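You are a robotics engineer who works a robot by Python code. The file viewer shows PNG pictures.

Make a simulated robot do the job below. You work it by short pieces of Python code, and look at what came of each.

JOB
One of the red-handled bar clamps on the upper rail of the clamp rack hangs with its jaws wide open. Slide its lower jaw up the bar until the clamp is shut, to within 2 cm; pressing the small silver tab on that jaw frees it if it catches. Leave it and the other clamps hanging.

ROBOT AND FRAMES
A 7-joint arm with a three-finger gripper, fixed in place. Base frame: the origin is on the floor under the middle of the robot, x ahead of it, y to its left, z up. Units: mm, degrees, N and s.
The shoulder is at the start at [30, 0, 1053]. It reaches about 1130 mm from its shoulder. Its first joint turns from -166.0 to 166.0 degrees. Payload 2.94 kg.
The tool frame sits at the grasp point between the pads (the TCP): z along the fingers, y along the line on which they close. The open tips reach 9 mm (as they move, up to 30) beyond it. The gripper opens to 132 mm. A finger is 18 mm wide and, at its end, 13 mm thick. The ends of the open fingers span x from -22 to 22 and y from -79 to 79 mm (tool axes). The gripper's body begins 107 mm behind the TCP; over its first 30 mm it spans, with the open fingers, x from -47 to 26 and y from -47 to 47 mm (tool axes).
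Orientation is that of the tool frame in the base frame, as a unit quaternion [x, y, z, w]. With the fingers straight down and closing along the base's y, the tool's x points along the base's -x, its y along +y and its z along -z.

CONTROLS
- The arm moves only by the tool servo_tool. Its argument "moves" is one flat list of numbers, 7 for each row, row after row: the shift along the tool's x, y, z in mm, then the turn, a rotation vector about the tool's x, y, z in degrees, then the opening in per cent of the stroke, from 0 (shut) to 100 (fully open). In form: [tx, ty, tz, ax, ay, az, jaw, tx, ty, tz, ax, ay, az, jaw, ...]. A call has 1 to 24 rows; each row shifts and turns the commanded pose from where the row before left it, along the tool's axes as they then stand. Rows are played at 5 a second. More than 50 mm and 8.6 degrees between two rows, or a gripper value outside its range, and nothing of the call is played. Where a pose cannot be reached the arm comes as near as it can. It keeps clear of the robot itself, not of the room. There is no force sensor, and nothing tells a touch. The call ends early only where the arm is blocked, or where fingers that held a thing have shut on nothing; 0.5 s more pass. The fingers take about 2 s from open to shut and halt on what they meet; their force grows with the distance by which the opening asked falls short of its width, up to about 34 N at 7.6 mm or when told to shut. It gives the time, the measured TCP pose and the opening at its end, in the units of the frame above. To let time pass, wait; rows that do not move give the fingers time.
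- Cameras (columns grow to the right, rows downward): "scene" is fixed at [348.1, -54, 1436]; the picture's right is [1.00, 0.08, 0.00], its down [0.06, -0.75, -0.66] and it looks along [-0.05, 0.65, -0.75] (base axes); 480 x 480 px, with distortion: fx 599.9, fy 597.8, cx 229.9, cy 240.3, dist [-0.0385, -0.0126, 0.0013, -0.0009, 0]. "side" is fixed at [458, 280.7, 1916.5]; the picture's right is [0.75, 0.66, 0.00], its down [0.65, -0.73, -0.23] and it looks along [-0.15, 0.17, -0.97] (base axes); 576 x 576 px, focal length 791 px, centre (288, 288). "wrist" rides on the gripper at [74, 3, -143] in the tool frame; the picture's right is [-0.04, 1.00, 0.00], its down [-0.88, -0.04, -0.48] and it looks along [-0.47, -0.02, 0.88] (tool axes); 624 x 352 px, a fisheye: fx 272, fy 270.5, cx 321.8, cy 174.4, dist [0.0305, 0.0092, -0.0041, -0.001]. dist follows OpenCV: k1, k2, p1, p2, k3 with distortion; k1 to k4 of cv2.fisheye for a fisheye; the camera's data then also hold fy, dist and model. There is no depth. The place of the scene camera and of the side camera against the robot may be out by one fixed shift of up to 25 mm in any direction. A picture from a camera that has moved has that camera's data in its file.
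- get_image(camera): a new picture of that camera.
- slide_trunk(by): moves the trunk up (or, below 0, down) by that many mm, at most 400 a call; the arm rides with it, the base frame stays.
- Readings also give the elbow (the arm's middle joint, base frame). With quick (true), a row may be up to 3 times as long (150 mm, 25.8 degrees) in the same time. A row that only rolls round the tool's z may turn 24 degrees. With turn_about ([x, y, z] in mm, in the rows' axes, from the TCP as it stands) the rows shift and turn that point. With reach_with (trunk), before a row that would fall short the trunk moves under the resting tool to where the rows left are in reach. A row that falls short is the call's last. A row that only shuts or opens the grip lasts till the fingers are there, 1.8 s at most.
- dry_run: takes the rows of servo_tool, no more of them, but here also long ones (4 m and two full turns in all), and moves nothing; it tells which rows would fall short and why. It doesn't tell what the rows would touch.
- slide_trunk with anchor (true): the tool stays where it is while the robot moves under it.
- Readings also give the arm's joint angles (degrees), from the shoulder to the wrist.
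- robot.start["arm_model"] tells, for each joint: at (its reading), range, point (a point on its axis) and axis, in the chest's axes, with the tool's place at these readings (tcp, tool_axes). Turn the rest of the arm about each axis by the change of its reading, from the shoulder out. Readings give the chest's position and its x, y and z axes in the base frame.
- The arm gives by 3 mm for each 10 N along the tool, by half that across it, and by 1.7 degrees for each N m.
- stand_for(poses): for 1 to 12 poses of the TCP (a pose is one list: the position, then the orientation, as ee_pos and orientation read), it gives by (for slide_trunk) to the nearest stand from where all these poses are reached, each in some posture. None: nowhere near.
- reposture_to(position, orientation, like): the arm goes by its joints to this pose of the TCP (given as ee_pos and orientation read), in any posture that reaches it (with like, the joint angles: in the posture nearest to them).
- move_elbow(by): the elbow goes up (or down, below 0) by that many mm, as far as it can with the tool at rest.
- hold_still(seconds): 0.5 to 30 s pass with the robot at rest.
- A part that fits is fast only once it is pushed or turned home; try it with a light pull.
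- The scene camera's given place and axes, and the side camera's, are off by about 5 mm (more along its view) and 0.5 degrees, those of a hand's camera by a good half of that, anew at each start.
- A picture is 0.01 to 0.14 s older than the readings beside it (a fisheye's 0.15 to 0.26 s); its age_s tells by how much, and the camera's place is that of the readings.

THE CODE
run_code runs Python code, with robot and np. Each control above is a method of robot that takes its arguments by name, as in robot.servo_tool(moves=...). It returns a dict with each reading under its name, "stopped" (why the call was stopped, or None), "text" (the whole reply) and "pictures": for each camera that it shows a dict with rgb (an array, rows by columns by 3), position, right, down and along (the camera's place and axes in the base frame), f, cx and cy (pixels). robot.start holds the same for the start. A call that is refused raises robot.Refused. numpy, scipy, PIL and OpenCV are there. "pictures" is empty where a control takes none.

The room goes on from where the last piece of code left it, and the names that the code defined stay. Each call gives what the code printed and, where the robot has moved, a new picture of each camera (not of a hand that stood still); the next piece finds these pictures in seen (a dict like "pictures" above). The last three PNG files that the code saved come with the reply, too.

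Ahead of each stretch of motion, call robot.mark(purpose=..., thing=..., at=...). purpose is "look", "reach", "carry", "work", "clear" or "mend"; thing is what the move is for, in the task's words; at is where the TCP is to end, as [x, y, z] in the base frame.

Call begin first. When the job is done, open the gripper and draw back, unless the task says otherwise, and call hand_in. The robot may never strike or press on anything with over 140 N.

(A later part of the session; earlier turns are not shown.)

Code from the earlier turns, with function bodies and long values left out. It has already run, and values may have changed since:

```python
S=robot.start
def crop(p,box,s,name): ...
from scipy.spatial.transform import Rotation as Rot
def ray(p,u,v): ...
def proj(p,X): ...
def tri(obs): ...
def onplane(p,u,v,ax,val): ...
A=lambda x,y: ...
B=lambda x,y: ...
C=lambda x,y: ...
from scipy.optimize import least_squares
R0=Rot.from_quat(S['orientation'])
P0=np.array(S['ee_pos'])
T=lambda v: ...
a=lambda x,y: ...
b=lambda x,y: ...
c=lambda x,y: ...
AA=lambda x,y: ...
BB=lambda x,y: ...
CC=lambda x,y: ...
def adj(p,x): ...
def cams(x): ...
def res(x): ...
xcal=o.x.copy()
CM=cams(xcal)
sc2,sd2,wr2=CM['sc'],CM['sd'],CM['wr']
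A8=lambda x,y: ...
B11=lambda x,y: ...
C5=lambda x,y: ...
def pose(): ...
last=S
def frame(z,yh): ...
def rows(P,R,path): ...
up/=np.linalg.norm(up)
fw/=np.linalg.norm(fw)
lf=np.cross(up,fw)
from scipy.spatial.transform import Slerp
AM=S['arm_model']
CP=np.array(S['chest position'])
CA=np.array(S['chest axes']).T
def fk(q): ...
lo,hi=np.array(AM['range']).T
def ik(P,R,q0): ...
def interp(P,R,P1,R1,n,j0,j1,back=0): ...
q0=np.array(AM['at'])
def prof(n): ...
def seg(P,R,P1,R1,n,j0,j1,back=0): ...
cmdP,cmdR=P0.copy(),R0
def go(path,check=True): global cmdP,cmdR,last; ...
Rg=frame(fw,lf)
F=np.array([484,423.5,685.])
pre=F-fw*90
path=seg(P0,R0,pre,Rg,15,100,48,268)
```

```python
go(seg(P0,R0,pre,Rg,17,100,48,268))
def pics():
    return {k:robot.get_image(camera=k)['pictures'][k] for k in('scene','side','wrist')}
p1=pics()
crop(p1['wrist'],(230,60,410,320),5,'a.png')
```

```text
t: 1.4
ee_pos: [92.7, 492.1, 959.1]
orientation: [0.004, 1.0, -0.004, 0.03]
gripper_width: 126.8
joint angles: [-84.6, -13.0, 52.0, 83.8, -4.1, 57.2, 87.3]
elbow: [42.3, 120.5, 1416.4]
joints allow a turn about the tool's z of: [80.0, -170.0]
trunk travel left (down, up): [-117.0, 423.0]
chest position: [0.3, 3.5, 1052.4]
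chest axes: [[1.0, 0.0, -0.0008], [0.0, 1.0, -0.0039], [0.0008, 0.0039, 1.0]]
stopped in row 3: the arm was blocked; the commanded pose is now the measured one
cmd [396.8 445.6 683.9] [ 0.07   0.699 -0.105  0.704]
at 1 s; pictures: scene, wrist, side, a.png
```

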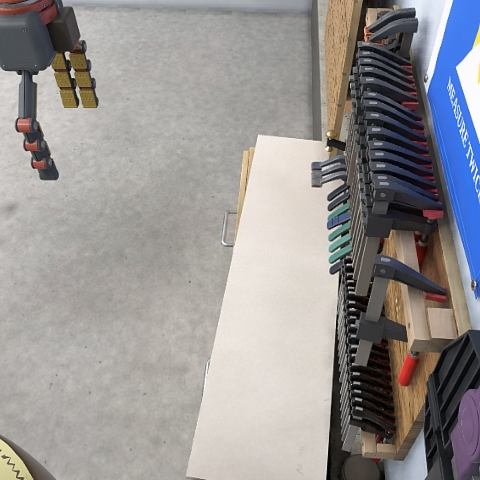

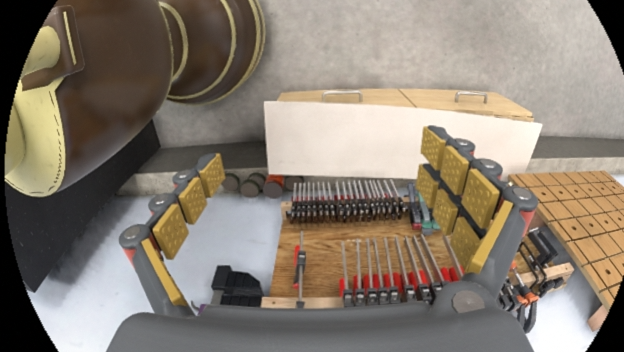

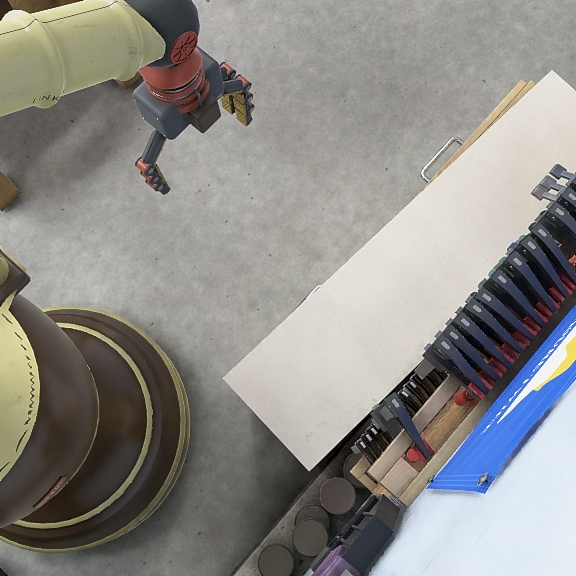

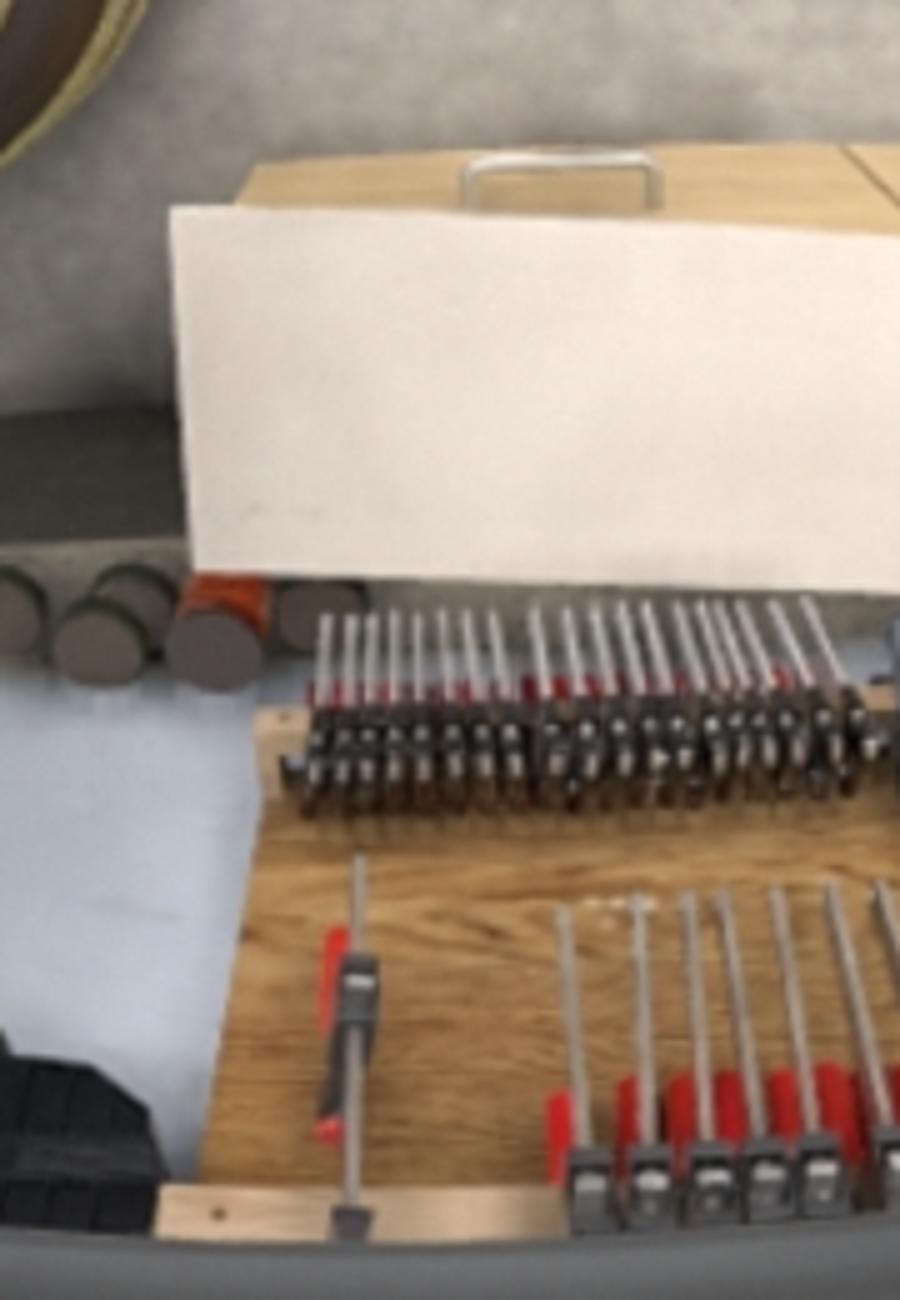

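```python
cmdP,cmdR=pose()
print({k:v for k,v in last.items() if k not in('pictures','text')})
q1=np.array(last['joint angles']);print(fk(q1)[0].round(1));print(fk(q1)[2].round(0))
for d in([30,0,0],[-30,0,0],[0,30,0],[0,-30,0],[0,0,30],[0,0,-30],[100,0,0],[0,0,-100],[0,100,0],[-100,0,0]):
    print(d,robot.dry_run(moves=rows(cmdP,cmdR,[(cmdP+d,cmdR,90)]))['text'])
for ax in np.r_[np.eye(3),-np.eye(3)]:
    print('rot',ax,robot.dry_run(moves=[0,0,0,*[float(v) for v in ax*8],90])['text'])
crop(p1['side'],(0,0,300,576),3,'a.png')
crop(p1['wrist'],(0,0,280,260),4,'b.png')
crop(p1['scene'],(0,0,480,480),2,'c.png')
```

```text
{'stopped': 'stopped in row 3: the arm was blocked; the commanded pose is now the measured one', 't': 1.4, 'ee_pos': [92.7, 492.1, 959.1], 'orientation': [0.004, 1.0, -0.004, 0.03], 'gripper_width': 126.8, 'joint angles': [-84.6, -13.0, 52.0, 83.8, -4.1, 57.2, 87.3], 'elbow': [42.3, 120.5, 1416.4], "joints allow a turn about the tool's z of": [80.0, -170.0], 'trunk travel left (down, up)': [-117.0, 423.0], 'chest position': [0.3, 3.5, 1052.4], 'chest axes': [[1.0, 0.0, -0.0008], [0.0, 1.0, -0.0039], [0.0008, 0.0039, 1.0]], 'stopped in row 3': 'the arm was blocked; the commanded pose is now the measured one'}
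[ 91.9 488.2 962.8]
[[ 2.900e+01 -1.000e+00  8.750e+02]
 [ 2.900e+01 -1.000e+00  1.053e+03]
 [ 2.500e+01 -5.100e+01  1.271e+03]
 [ 4.100e+01  1.220e+02  1.419e+03]
 [ 5.400e+01  2.550e+02  1.382e+03]
 [ 7.600e+01  4.890e+02  1.230e+03]
 [ 8.000e+01  4.890e+02  1.160e+03]]
[30, 0, 0] every row is in reach
[-30, 0, 0] would fall short: row 1 (row 1: the arm would meet the robot's body; short by 29.0 mm and 0.0 degrees; no clear posture reaches the last pose from here; it does with the tool turned by [-10.0, 11.0, -1.0] degrees about the base axes; with reach_with the robot looks for a place from which the rows are in reach)
[0, 30, 0] every row is in reach
[0, -30, 0] every row is in reach
[0, 0, 30] every row is in reach
[0, 0, -30] every row is in reach
[100, 0, 0] every row is in reach
[0, 0, -100] every row is in reach
[0, 100, 0] would fall short: row 1 (row 1: the arm would meet the robot's body; short by 67.0 mm and 0.0 degrees; no clear posture reaches the last pose from here; it does with the tool turned by [-10.0, 11.0, -1.0] degrees about the base axes; with reach_with the robot looks for a place from which the rows are in reach)
[-100, 0, 0] would fall short: row 1 (row 1: the arm would meet the robot's body; short by 99.0 mm and 0.0 degrees; no clear posture reaches the last pose from here; it does with the tool turned by [0.0, 30.0, 0.0] degrees about the base axes; with reach_with the robot looks for a place from which the rows are in reach)
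rot [1. 0. 0.] would fall short: row 1 (row 1: the arm would meet the robot's body; short by 0.0 mm and 8.0 degrees; no clear posture reaches the last pose from here; it does with the tool turned by [-10.0, 11.0, -2.0] degrees about the base axes; with reach_with the robot looks for a place from which the rows are in reach)
rot [0. 1. 0.] every row is in reach
rot [0. 0. 1.] every row is in reach
rot [-1. -0. -0.] every row is in reach
rot [-0. -1. -0.] would fall short: row 1 (row 1: the arm would meet the robot's body; short by 0.0 mm and 8.0 degrees; no clear posture reaches the last pose from here; it does with the tool turned by [-10.0, 11.0, -2.0] degrees about the base axes; with reach_with the robot looks for a place from which the rows are in reach)
rot [-0. -0. -1.] every row is in reach
at 1 s; pictures: scene, wrist, side, a.png, b.png, c.png
```

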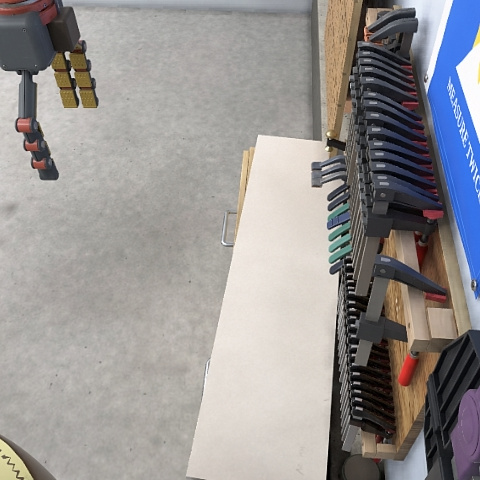

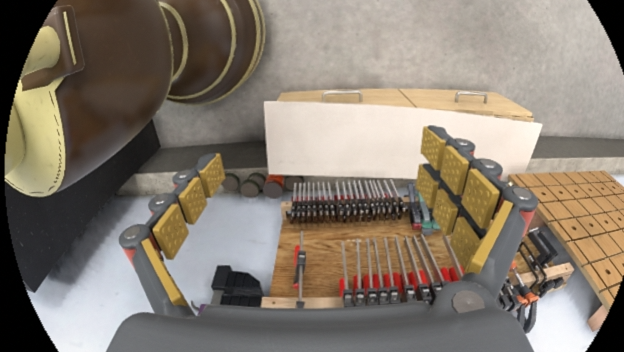

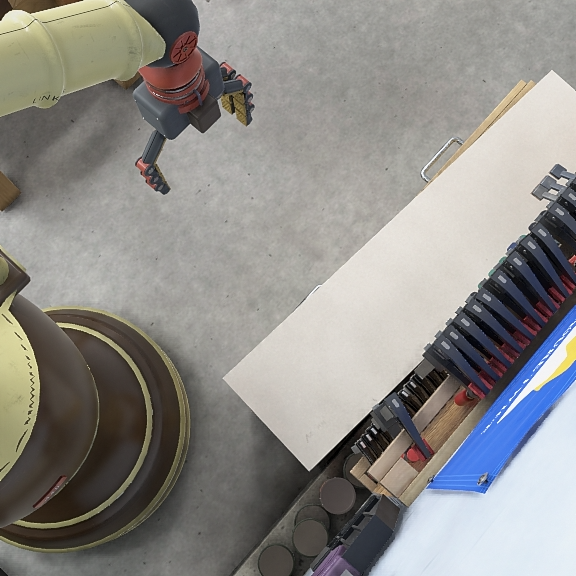

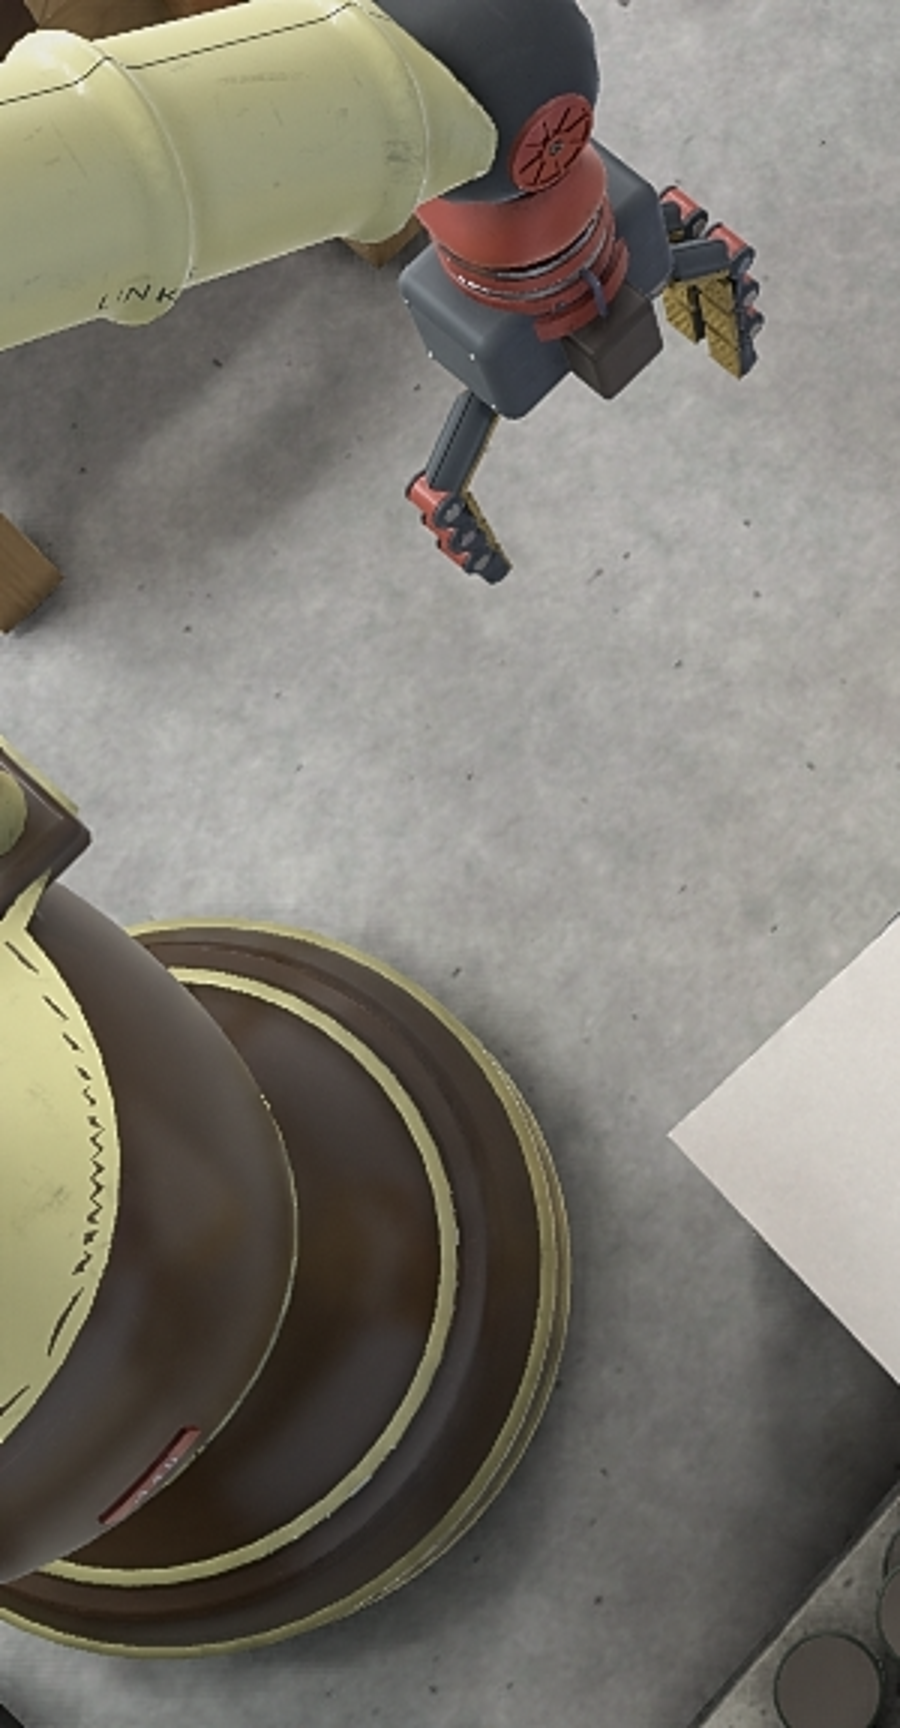

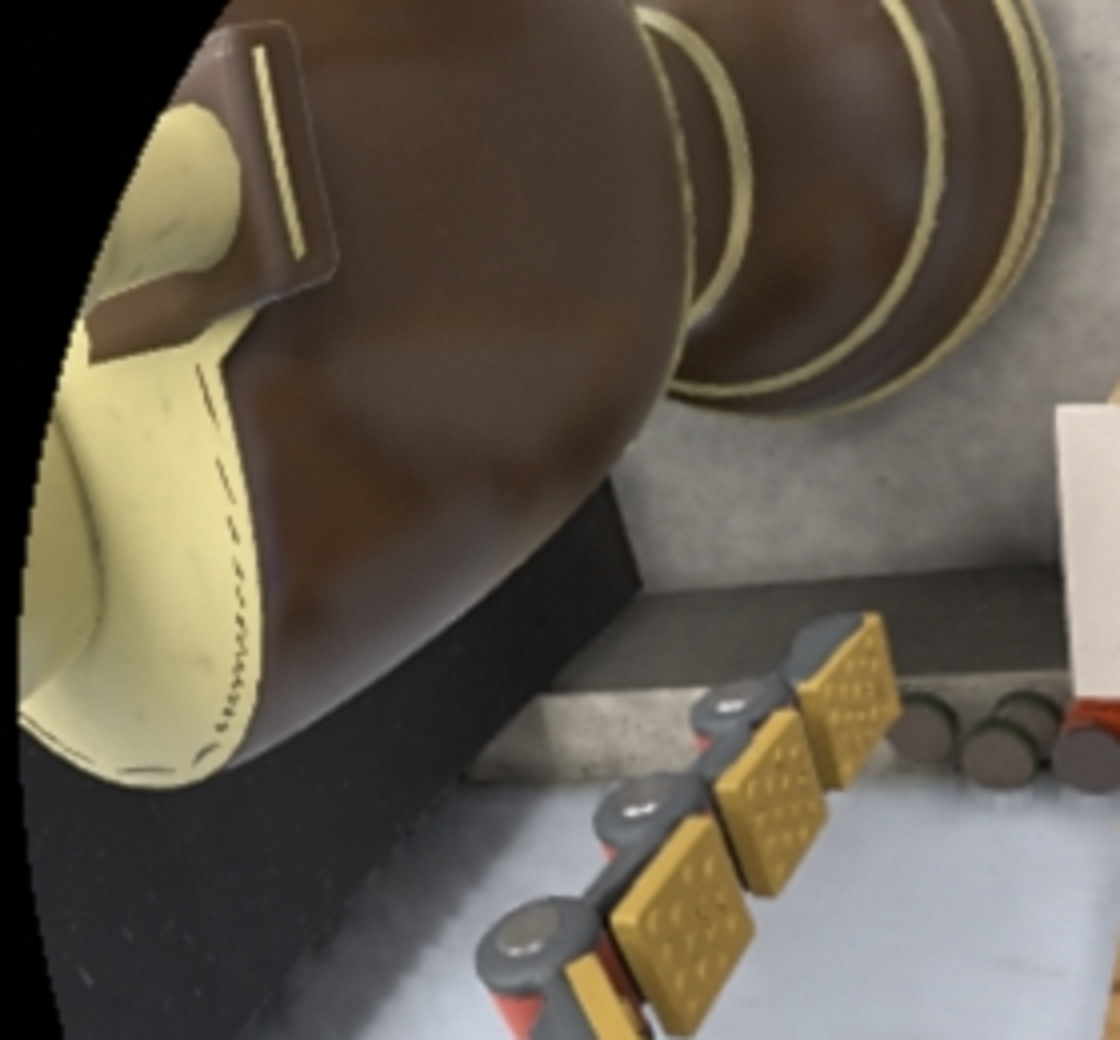

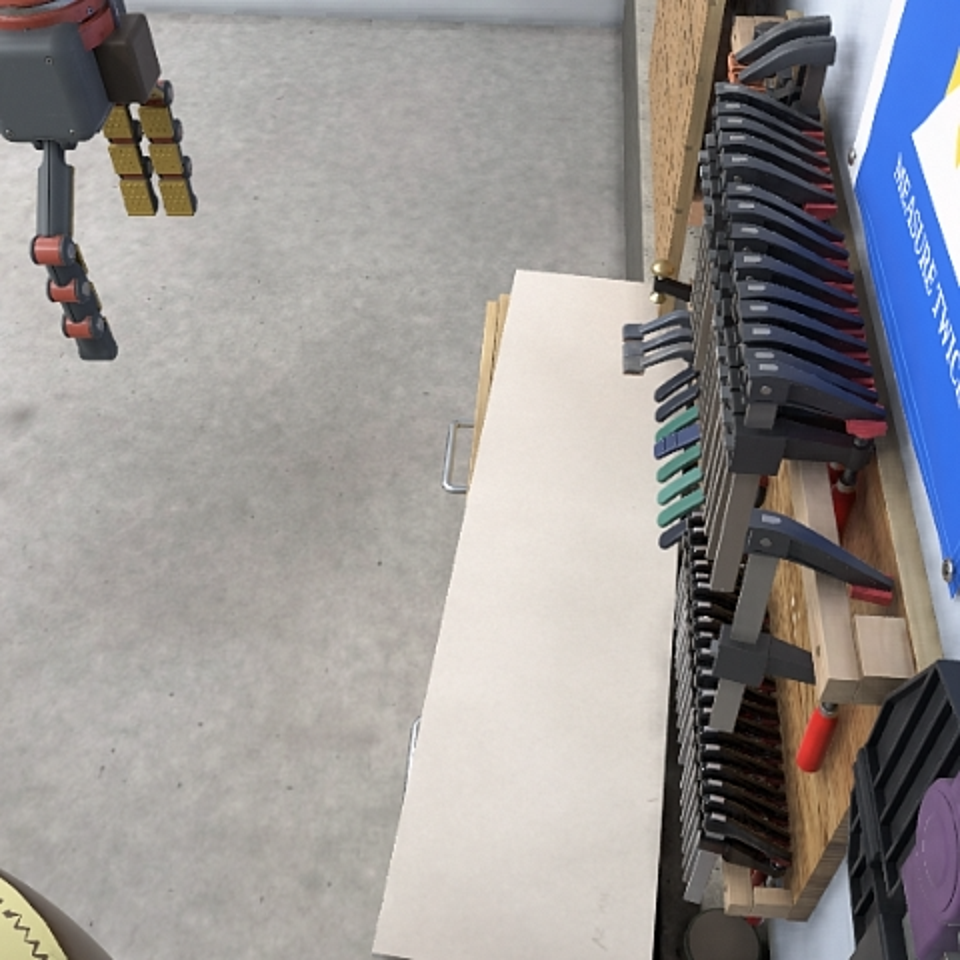

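```python
def cal(p):
    s=np.r_[xcal[:3],0,0,0]
    return adj(p['scene'],xcal[3:9]+s),adj(p['side'],xcal[9:15]+s)
print('bracket corner',tri([(sd2,30,278),(wr2,*c(298,255))]))
print('post foot',tri([(sd2,-2,271),(wr2,*c(205,190))]))
pre=F-fw*65
def approach(n=20):
    sl=Slerp([0,1],Rot.concatenate([cmdR,Rg]));e=np.array([0,0,268.])
    W0=cmdP-cmdR.apply(e);W3=pre-Rg.apply(e)
    W1=W0+[150,-35,-60];W2=W3+[-10,-20,130]
    out=[]
    for s in prof(n):
        s=min(s,1);W=(1-s)**3*W0+3*s*(1-s)**2*W1+3*s*s*(1-s)*W2+s**3*W3
        r=sl(s**1.35);out.append((W+r.apply(e),r,96+(48-96)*s))
    return out
path=approach();m=np.array(rows(cmdP,cmdR,path)).reshape(-1,7)
print(np.linalg.norm(m[:,:3],axis=1).round(0),np.linalg.norm(m[:,3:6],axis=1).round(1))
q=q1
for i,(p,r_,j) in enumerate(path):
    q,e=ik(p,r_,q)
    t=robot.dry_run(moves=rows(cmdP,cmdR,path[:i+1]+[(p+[-150,0,0],r_,j)]))['text']
    print(i+1,p.round(0),q.round(0),t[:110])
```

```text
bracket corner (array([  8.6, 221.2, 842.8]), [0.1, 0.1])
post foot (array([-25.6, 199. , 864.6]), [3.5, 3.5])
[11. 26. 36. 36. 36. 36. 35. 34. 33. 31. 28. 25. 22. 18. 14. 10.  6.  4.
  4.  3.] [0.4 1.6 2.8 3.3 3.7 4.  4.3 4.6 4.8 5.  5.2 5.4 5.6 5.7 5.9 6.  6.2 6.3
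 4.8 2.3]
1 [103. 490. 955.] [-84. -12.  52.  83.  -5.  57.  87.] would fall short: row 2 (row 2: the arm would meet the robot's body; short by 140.0 mm and 0.0 degrees; no cle
2 [127. 485. 946.] [-82. -12.  53.  84.  -7.  55.  86.] would fall short: row 3 (row 3: the arm would meet the robot's body; short by 124.0 mm and 0.0 degrees; no cle
3 [158. 479. 930.] [-79. -11.  54.  84. -10.  53.  86.] would fall short: row 4 (row 4: the arm would meet the robot's body; short by 92.0 mm and 0.0 degrees; no clea
4 [188. 473. 910.] [-78. -11.  56.  84. -15.  51.  88.] would fall short: row 5 (row 5: the arm would meet the robot's body; short by 91.0 mm and 0.0 degrees; no clea
5 [216. 468. 888.] [-76.  -9.  58.  83. -20.  49.  91.] would fall short: row 6 (row 6: the arm would meet the robot's body; short by 79.0 mm and 0.0 degrees; no clea
6 [243. 463. 865.] [-75.  -8.  60.  82. -27.  47.  96.] would fall short: row 7 (row 7: the arm would meet the robot's body; short by 70.0 mm and 0.0 degrees; no clea
7 [268. 459. 840.] [-74.  -6.  63.  80. -34.  45. 102.] would fall short: row 8 (row 8: the arm would meet the robot's body; short by 64.0 mm and 0.0 degrees; no clea
8 [292. 456. 816.] [-74.  -4.  66.  78. -42.  45. 108.] would fall short: row 9 (row 9: the arm would meet the robot's body; short by 59.0 mm and 0.0 degrees; no clea
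9 [313. 452. 791.] [-74.  -2.  70.  75. -49.  45. 115.] would fall short: row 10 (row 10: the arm would meet the robot's body; short by 55.0 mm and 0.0 degrees; no cl
10 [333. 450. 768.] [-74.   1.  73.  71. -57.  47. 122.] would fall short: row 11 (row 11: the arm would meet the robot's body; short by 55.0 mm and 0.0 degrees; no cl
11 [351. 447. 746.] [-74.   5.  76.  67. -64.  49. 129.] would fall short: row 12 (row 12: the arm would meet the robot's body; short by 55.0 mm and 0.0 degrees; no cl
12 [366. 445. 727.] [-74.   9.  78.  62. -70.  52. 135.] would fall short: row 13 (row 13: the arm would meet the robot's body; short by 53.0 mm and 0.0 degrees; no cl
13 [380. 443. 710.] [-74.  14.  80.  58. -75.  57. 140.] would fall short: row 14 (row 14: the arm would meet the robot's body; short by 55.0 mm and 0.0 degrees; no cl
14 [392. 442. 696.] [-74.  20.  81.  54. -79.  61. 145.] would fall short: row 15 (row 15: the arm would meet the robot's body; short by 56.0 mm and 0.0 degrees; no cl
15 [402. 440. 685.] [-75.  25.  80.  49. -82.  66. 148.] would fall short: row 16 (row 16: the arm would meet the robot's body; short by 60.0 mm and 0.0 degrees; no cl
16 [410. 440. 679.] [-75.  31.  80.  45. -84.  72. 151.] would fall short: row 17 (row 17: the arm would meet the robot's body; short by 61.0 mm and 0.0 degrees; no cl
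17 [416. 439. 676.] [-75.  37.  79.  42. -87.  78. 153.] would fall short: row 18 (row 18: the arm would meet the robot's body; short by 82.0 mm and 0.0 degrees; no cl
18 [419. 439. 677.] [-75.  42.  77.  39. -89.  84. 154.] would fall short: row 19 (row 19: the arm would meet the robot's body; short by 82.0 mm and 0.0 degrees; no cl
19 [421. 439. 681.] [-75.  46.  76.  36. -90.  88. 155.] would fall short: row 20 (row 20: the arm would meet the robot's body; short by 82.0 mm and 0.0 degrees; no cl
20 [421. 439. 684.] [-75.  48.  75.  35. -91.  91. 155.] would fall short: row 21 (row 21: the arm would meet the robot's body; short by 82.0 mm and 0.0 degrees; no cl
at 1 s; pictures: scene, wrist, side
```

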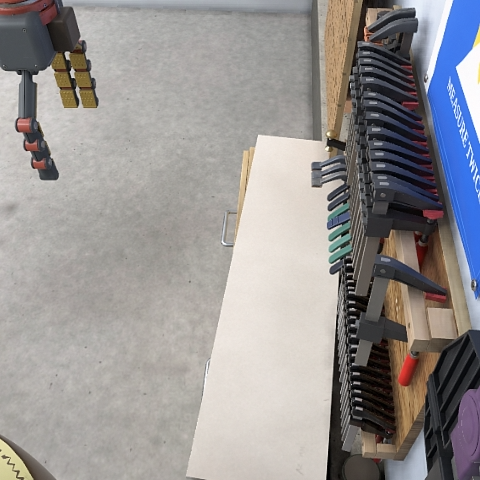

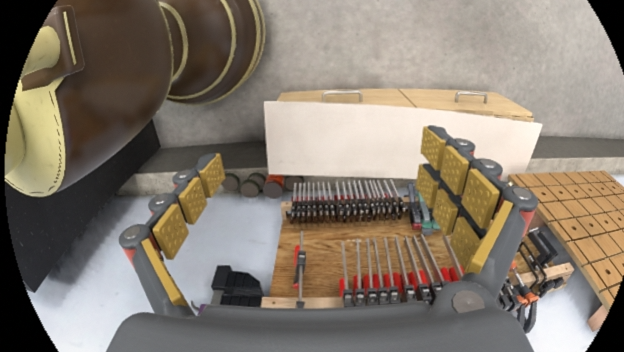

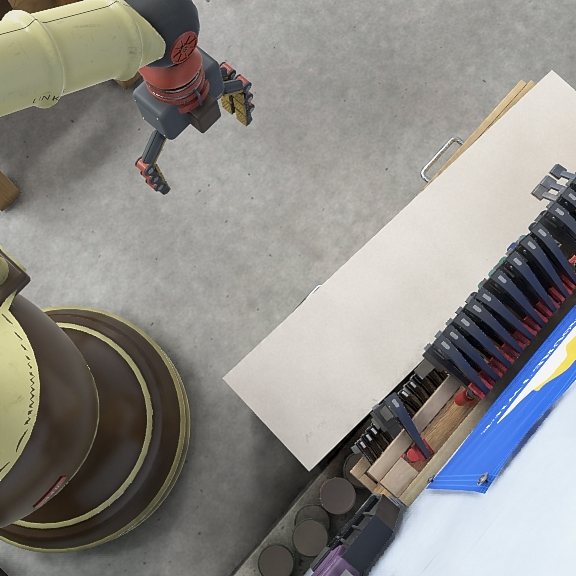

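```python
def go(path,check=True):
    global last,cmdP,cmdR
    m=rows(cmdP,cmdR,path)
    if check:
        t=robot.dry_run(moves=m)['text']
        if 'every row is in reach' not in t: print(t);return
    last=robot.servo_tool(moves=m);cmdP,cmdR=np.array(path[-1][0]),path[-1][1]
    if last['stopped']: cmdP,cmdR=pose()
    print(last['text']);print('cmd',cmdP.round(1),cmdR.as_quat().round(3))
robot.mark(purpose='reach',thing='lower jaw of the open bar clamp',at=[float(v) for v in F])
go(approach())
p2=pics()
crop(p2['wrist'],(230,60,410,320),5,'a.png')
crop(p2['scene'],(240,230,470,410),5,'b.png')
crop(p2['side'],(290,330,460,490),6,'c.png')
```

```text
t: 6.5
ee_pos: [422.1, 440.7, 687.5]
orientation: [0.072, 0.7, -0.105, 0.703]
gripper_width: 64.4
joint angles: [-75.5, 45.8, 75.5, 37.1, -90.4, 90.5, 156.1]
elbow: [113.4, 318.6, 1058.6]
joints allow a turn about the tool's z of: [20.0, -340.0]
trunk travel left (down, up): [-117.0, 423.0]
chest position: [2.7, 5.5, 1051.5]
chest axes: [[1.0, 0.0, -0.002], [0.0, 1.0, -0.0053], [0.002, 0.0053, 1.0]]
cmd [421.  439.5 684.2] [ 0.07   0.699 -0.105  0.704]
at 6 s; pictures: scene, wrist, side, a.png, b.png, c.png
```

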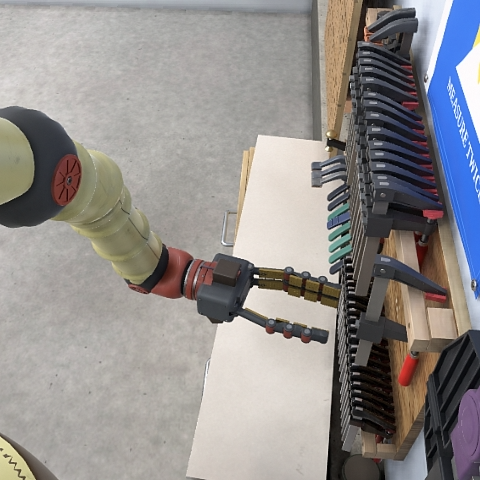

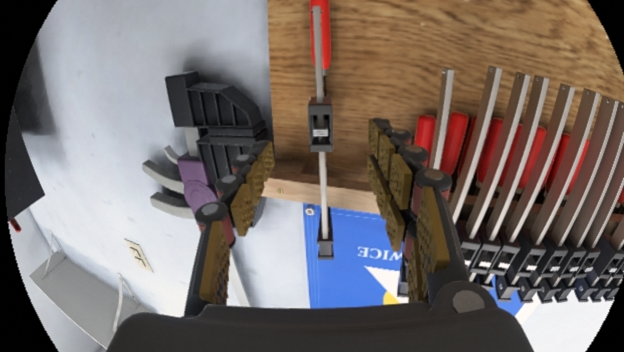

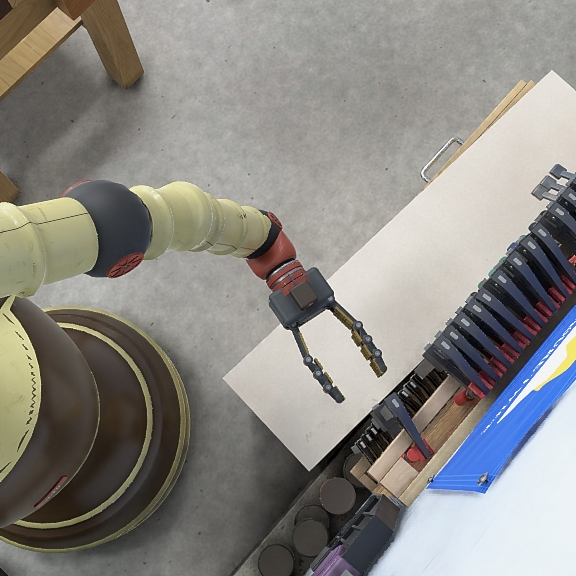

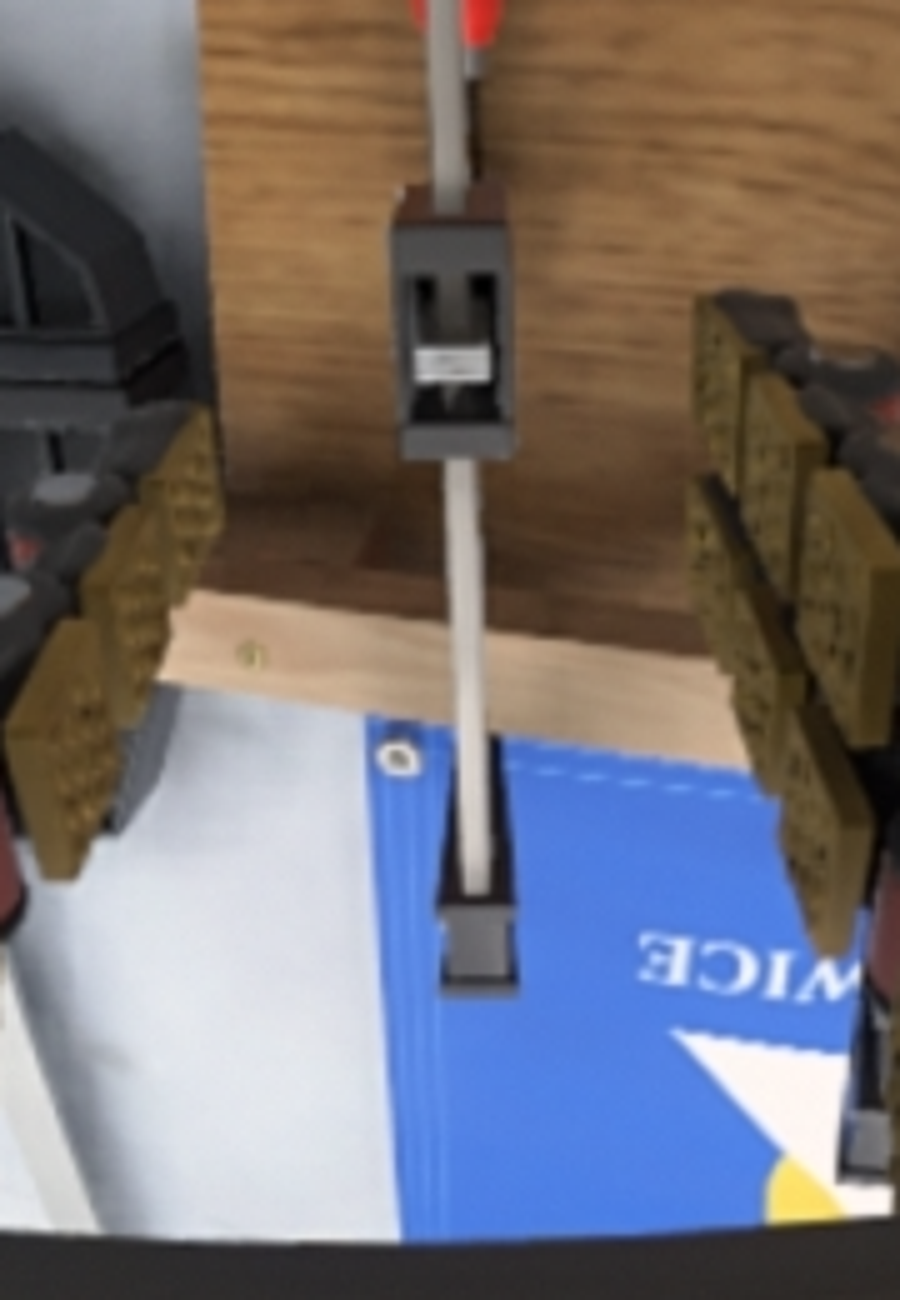

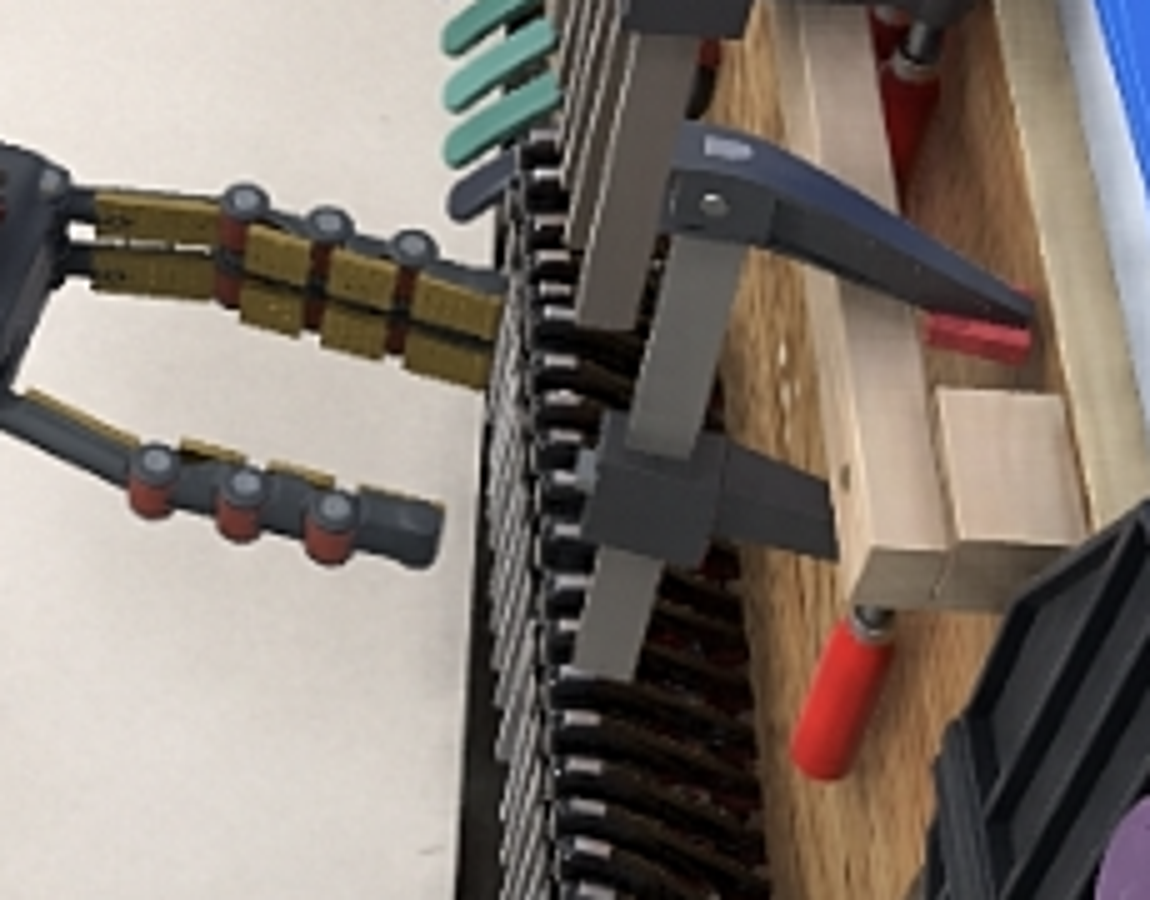

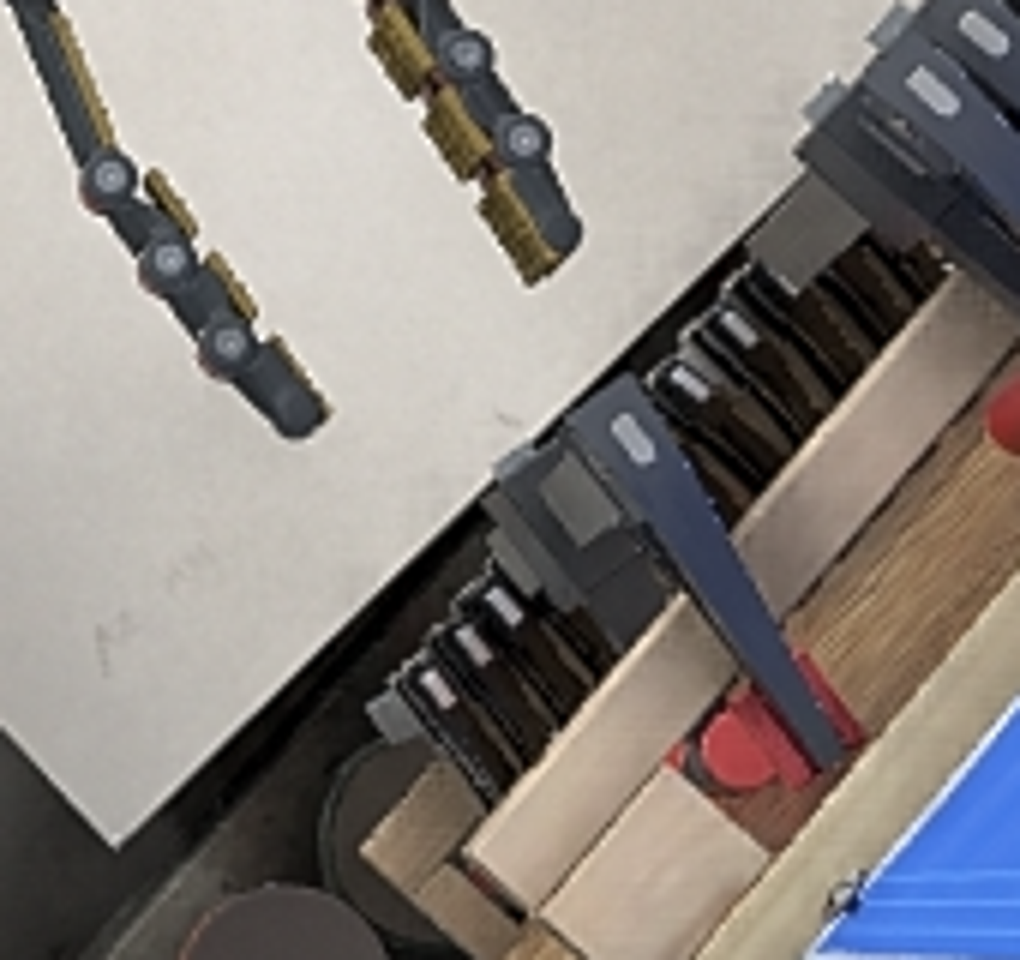

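```python
def wcal(p,R):
    d=R*R0.inv()
    return adj(p,np.r_[d.apply(xcal[15:18]),d.apply(xcal[18:21])])
P2,R2=pose();w2=wcal(p2['wrist'],R2)
print(p2['scene']['position'],p2['side']['position'])
D=lambda x,y:(w2,230+x/5-.5,60+y/5-.5)
pts={'bnf':tri([A8(132,748),B11(112,368),C5(235,422),D(390,226)]),'tnf':tri([A8(160,605),C5(232,478),D(402,460)]),
'tff':tri([A8(170,537),C5(268,478),D(519,457)]),'bff':tri([C5(270,422),D(511,225)]),'tab':tri([C5(252,445),D(452,364),A8(127,635),B11(170,290)]),
'topjaw bnf':tri([A8(258,250),D(438,906)]),'bar top front':tri([A8(277,255),D(461,893)]),'screw':tri([A8(553,640),D(252,656)])}
for k,v in pts.items():print(k,v,R2.inv().apply(v[0]-P2).round(1))
E=lambda x,y:(sc2,240+x/5-.5,230+y/5-.5);Fs=lambda x,y:(sd2,290+x/6-.5,330+y/6-.5)
for k,v in {'thumb tip top':tri([E(445,505),Fs(331,410),D(224,525)]),'finger tip top':tri([E(503,297),Fs(560,258),D(692,625)])}.items():print(k,v,R2.inv().apply(v[0]-P2).round(1))
for k,v in {'thumb tip top':tri([E(445,505),Fs(331,410)]),'finger tip top':tri([E(503,297),Fs(560,258)])}.items():print(k,v,R2.inv().apply(v[0]-P2).round(1))
for uv in[(317.3,7),D(447,100)[1:],D(461,470)[1:],D(476,890)[1:]]:
    print(onplane(w2,*uv,0,490))
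crop(p2['wrist'],(280,0,360,165),8,'a.png')
crop(p2['wrist'],(390,50,624,320),5,'b.png')
crop(p2['scene'],(345,165,455,275),9,'c.png')
```

```text
[ 348.1  -54.  1436. ] [ 458.   280.7 1916.5]
bnf (array([483.8, 413.7, 664.4]), [1.3, 1.1, 1.8, 0.7]) [24.2 -9.7 66.2]
tnf (array([482.3, 416.1, 703.9]), [1.2, 0.5, 0.9]) [-15.3  -9.6  64.6]
tff (array([485.3, 433.4, 701.9]), [0.2, 1.5, 1.4]) [-14.1   8.   63.2]
bff (array([488.1, 431.3, 663.3]), [0.7, 0.7]) [24.5  8.4 66. ]
tab (array([480.7, 424.5, 684.5]), [0.7, 0.2, 1.2, 1.4]) [ 3.7 -1.  60.8]
topjaw bnf (array([482.6, 421.5, 802. ]), [0.2, 0.2]) [-113.6   -8.8   64.5]
bar top front (array([486. , 424.5, 799.3]), [1.2, 1.2]) [-111.    -4.9   67. ]
screw (array([528.8, 364.8, 779.1]), [0.4, 0.4]) [-88.1 -51.1 123.1]
thumb tip top (array([439.1, 402.6, 695.5]), [0.3, 0.2, 0.2]) [ -6.2 -33.   26. ]
finger tip top (array([456.3, 467. , 711. ]), [1.7, 1.5, 0.9]) [-24.8  32.9  26.8]
thumb tip top (array([439.2, 402.9, 694.5]), [0.1, 0.1]) [ -5.3 -32.6  26. ]
finger tip top (array([457. , 469.3, 705.2]), [0.4, 0.4]) [-19.1  35.5  26.9]
[490.  419.7 588.6]
[490.  421.2 644.3]
[490.  423.8 707.4]
[490.  427.6 802.5]
at 6 s; pictures: a.png, b.png, c.png
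```

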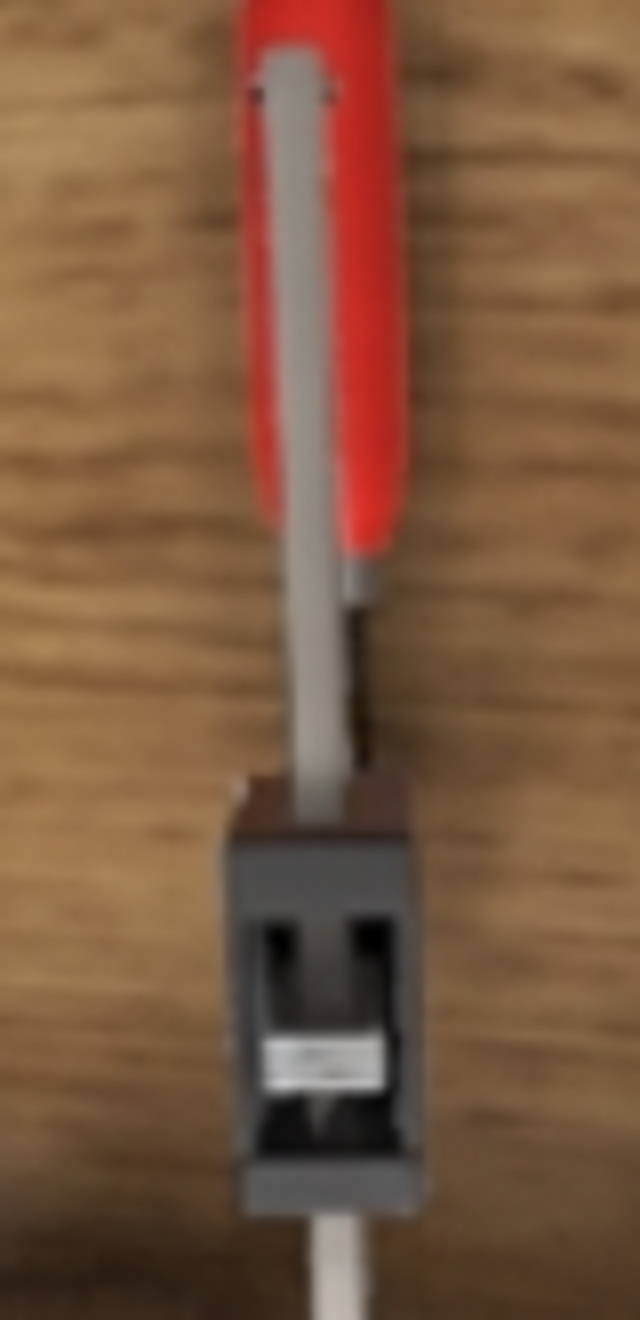

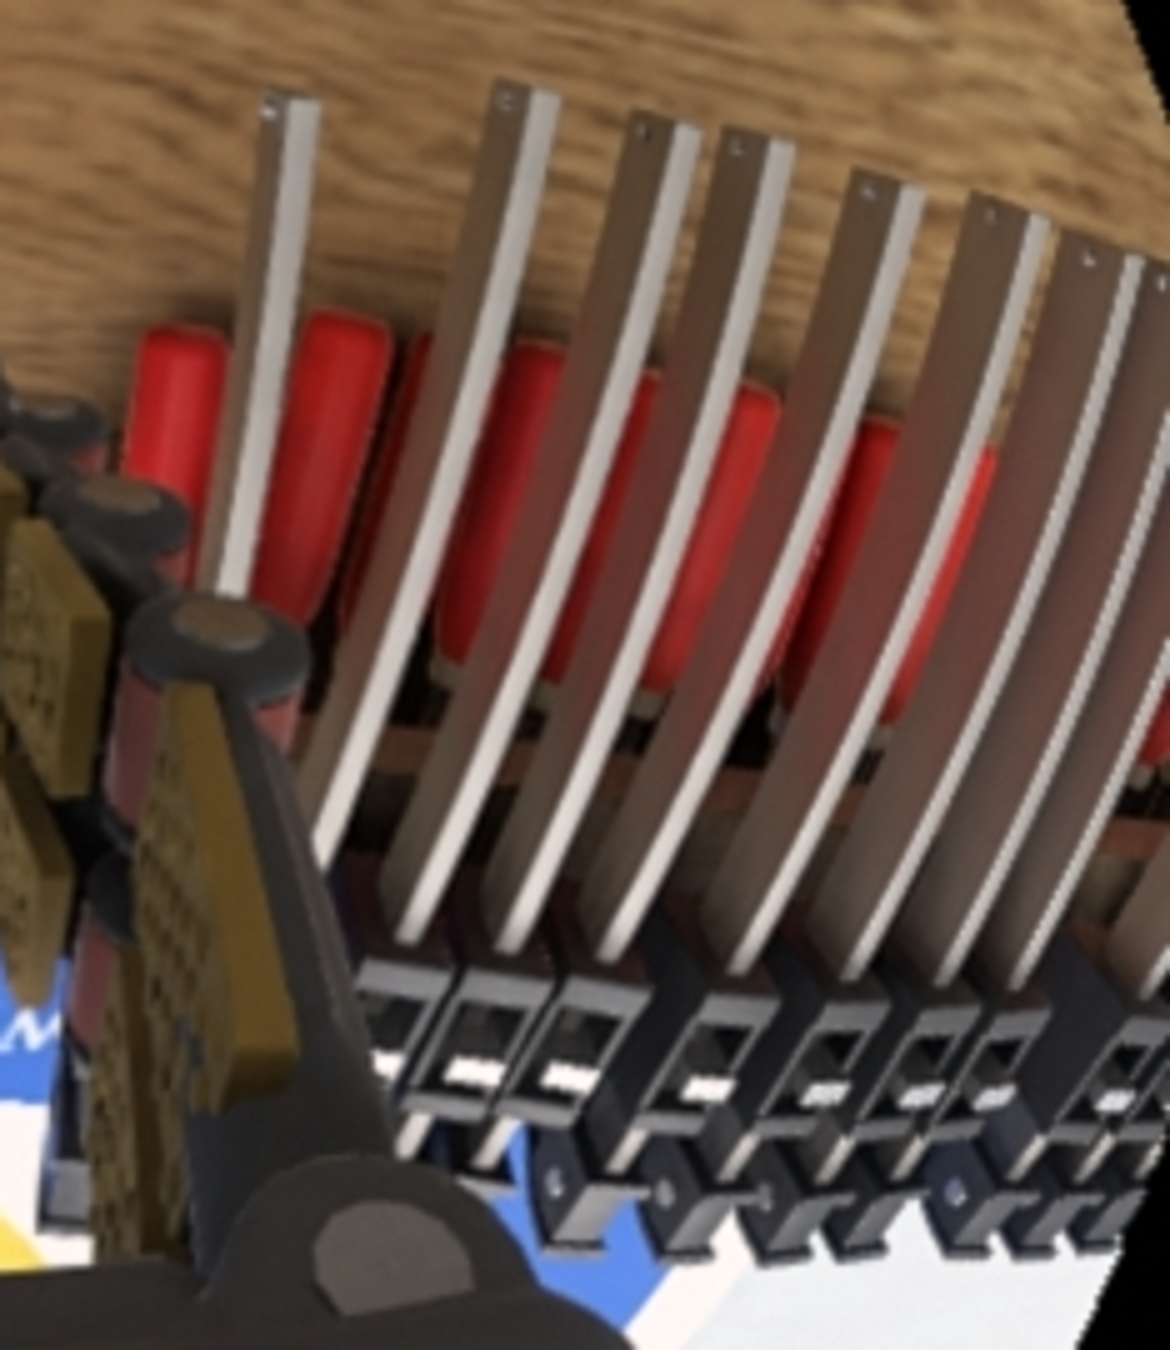

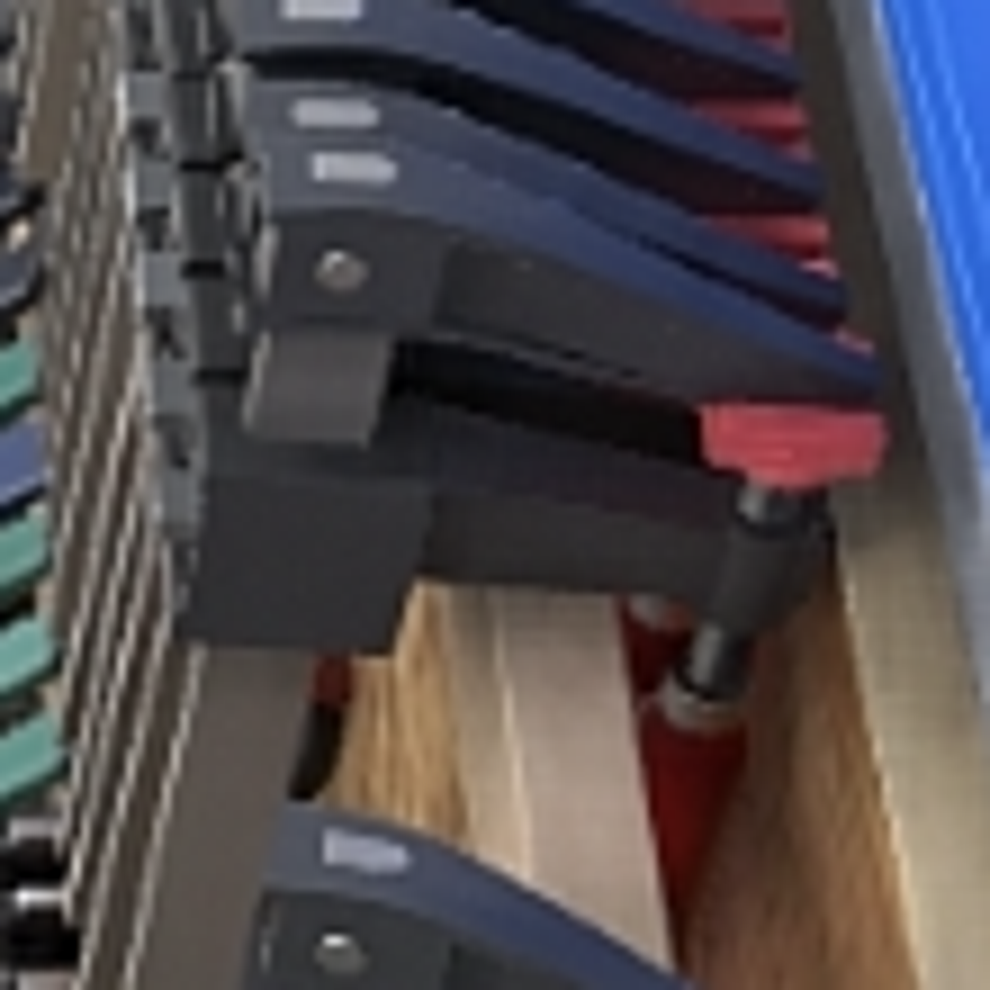

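```python
def tp(ob,y):
    o,d=ray(*ob);o=R2.inv().apply(o-P2);d=R2.inv().apply(d);return o+d*(y-o[1])/d[1]
def show(k,ob,y):
    v=tp(ob,y);print(k,v.round(1),(P2+R2.apply(v)).round(1))
for k,uv,y in[('bar f top',(277,257),-3.5),('bar f mid',(200,595),-3.5),('bar f low',(158,757),-3.5),('bar f bot',(116,950),-3.5),
 ('bar b top',(396,272),-3),('bar b mid',(304,610),-3),('bar b low',(263,777),-3),('bar b bot',(213,967),-3),
 ('arm far top0',(365,585),5.5),('arm far top1',(525,655),6),('arm near top1',(531,705),-5),('arm near bot1',(540,775),-5),('arm near bot0',(337,743),-5.5),
 ('upper pad b0',(681,430),-9),('upper pad b1',(840,462),-9),('top jaw under',(545,322),-5),('top jaw under2',(670,370),-5),('handle top',(595,893),-8),('handle bot',(503,1128),-8)]:show(k,A8(*uv),y)
for uv in[(440,620),(490,628),(440,728)]:
    X=onplane(*D(*uv),0,529);print('rail',X,R2.inv().apply(X-P2).round(1))
X,e=tri([B11(585,825),C5(224,594),(wcal(p1['wrist'],Rot.from_quat([0.004,1,-0.004,0.03])),230+329/5-.5,60+1133/5-.5)]);print('pad',X,e,R2.inv().apply(X-P2).round(1))
```

```text
bar f top [-107.4   -3.5   67.8] [487.  425.5 795.6]
bar f mid [-15.   -3.5  70.5] [489.5 420.5 703.4]
bar f low [35.5 -3.5 71.1] [490.1 418.  652.9]
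bar f bot [101.   -3.5  73.5] [492.2 414.4 587.5]
bar b top [-110.4   -3.    86.6] [505.4 421.5 798.8]
bar b mid [-17.9  -3.   88.4] [507.  416.7 706.4]
bar b low [33.5 -3.  90.3] [508.7 413.8 655. ]
bar b bot [98.2 -3.  92. ] [510.3 410.4 590.4]
arm far top0 [-18.5   5.5  97.7] [518.2 422.6 706.7]
arm far top1 [-10.3   6.  127.6] [547.2 415.3 698.8]
arm near top1 [-11.  -5. 130.] [546.8 404.1 700. ]
arm near bot1 [  8.1  -5.  135.8] [552.3 401.8 681. ]
arm near bot0 [ 14.1  -5.5 100.7] [518.2 409.7 674.7]
upper pad b0 [-96.8  -9.  136.2] [552.  402.7 786. ]
upper pad b1 [-98.9  -9.  161. ] [576.  396.7 788.3]
top jaw under [-109.7   -5.   111. ] [528.6 413.4 798.4]
top jaw under2 [-105.8   -5.   131.9] [548.8 408.1 794.8]
handle top [ 34.1  -8.  151.7] [567.  393.7 655.4]
handle bot [117.1  -8.  152.8] [567.9 389.6 572.4]
rail [529.  409.5 762.3] [-73.4  -7.1 112. ]
rail [529.  420.6 762.6] [-74.3   3.7 109.3]
rail [529.  409.4 791.1] [-102.2   -8.5  112.4]
pad [568.1 403.9 709.7] [1.4, 1.1, 0.5] [-20.7  -0.4 150.8]
at 6 s; pictures: none, as the robot has not moved
```

```python
cmdP,cmdR=P2.copy(),R2
G=P2+R2.apply([5.2,-0.7,64]);RG=R2*Rot.from_rotvec(np.radians([0,-1.5,0]))
robot.mark(purpose='reach',thing='lower jaw of the open bar clamp',at=[float(v) for v in G])
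go(seg(cmdP,cmdR,G,RG,7,48,28)+[(G,RG,0)])
def views():
    p=pics()
    crop(p['wrist'],(230,0,410,330),4,'a.png')
    crop(p['scene'],(340,245,460,395),8,'b.png')
    crop(p['side'],(360,380,450,480),11,'c.png')
    return p
p3=views()
```

```text
t: 9.3
ee_pos: [484.6, 422.1, 682.4]
orientation: [0.071, 0.69, -0.103, 0.713]
gripper_width: 19.8
joint angles: [-68.2, 48.2, 74.5, 35.9, -97.8, 89.3, 156.8]
elbow: [152.3, 310.3, 1046.7]
joints allow a turn about the tool's z of: [20.0, -340.0]
trunk travel left (down, up): [-117.0, 423.0]
chest position: [2.7, 5.6, 1051.8]
chest axes: [[1.0, 0.0, -0.0028], [0.0, 1.0, -0.0054], [0.0028, 0.0054, 1.0]]
cmd [483.9 423.9 683. ] [ 0.071  0.691 -0.106  0.712]
at 9 s; pictures: scene, wrist, side, a.png, b.png, c.png
```

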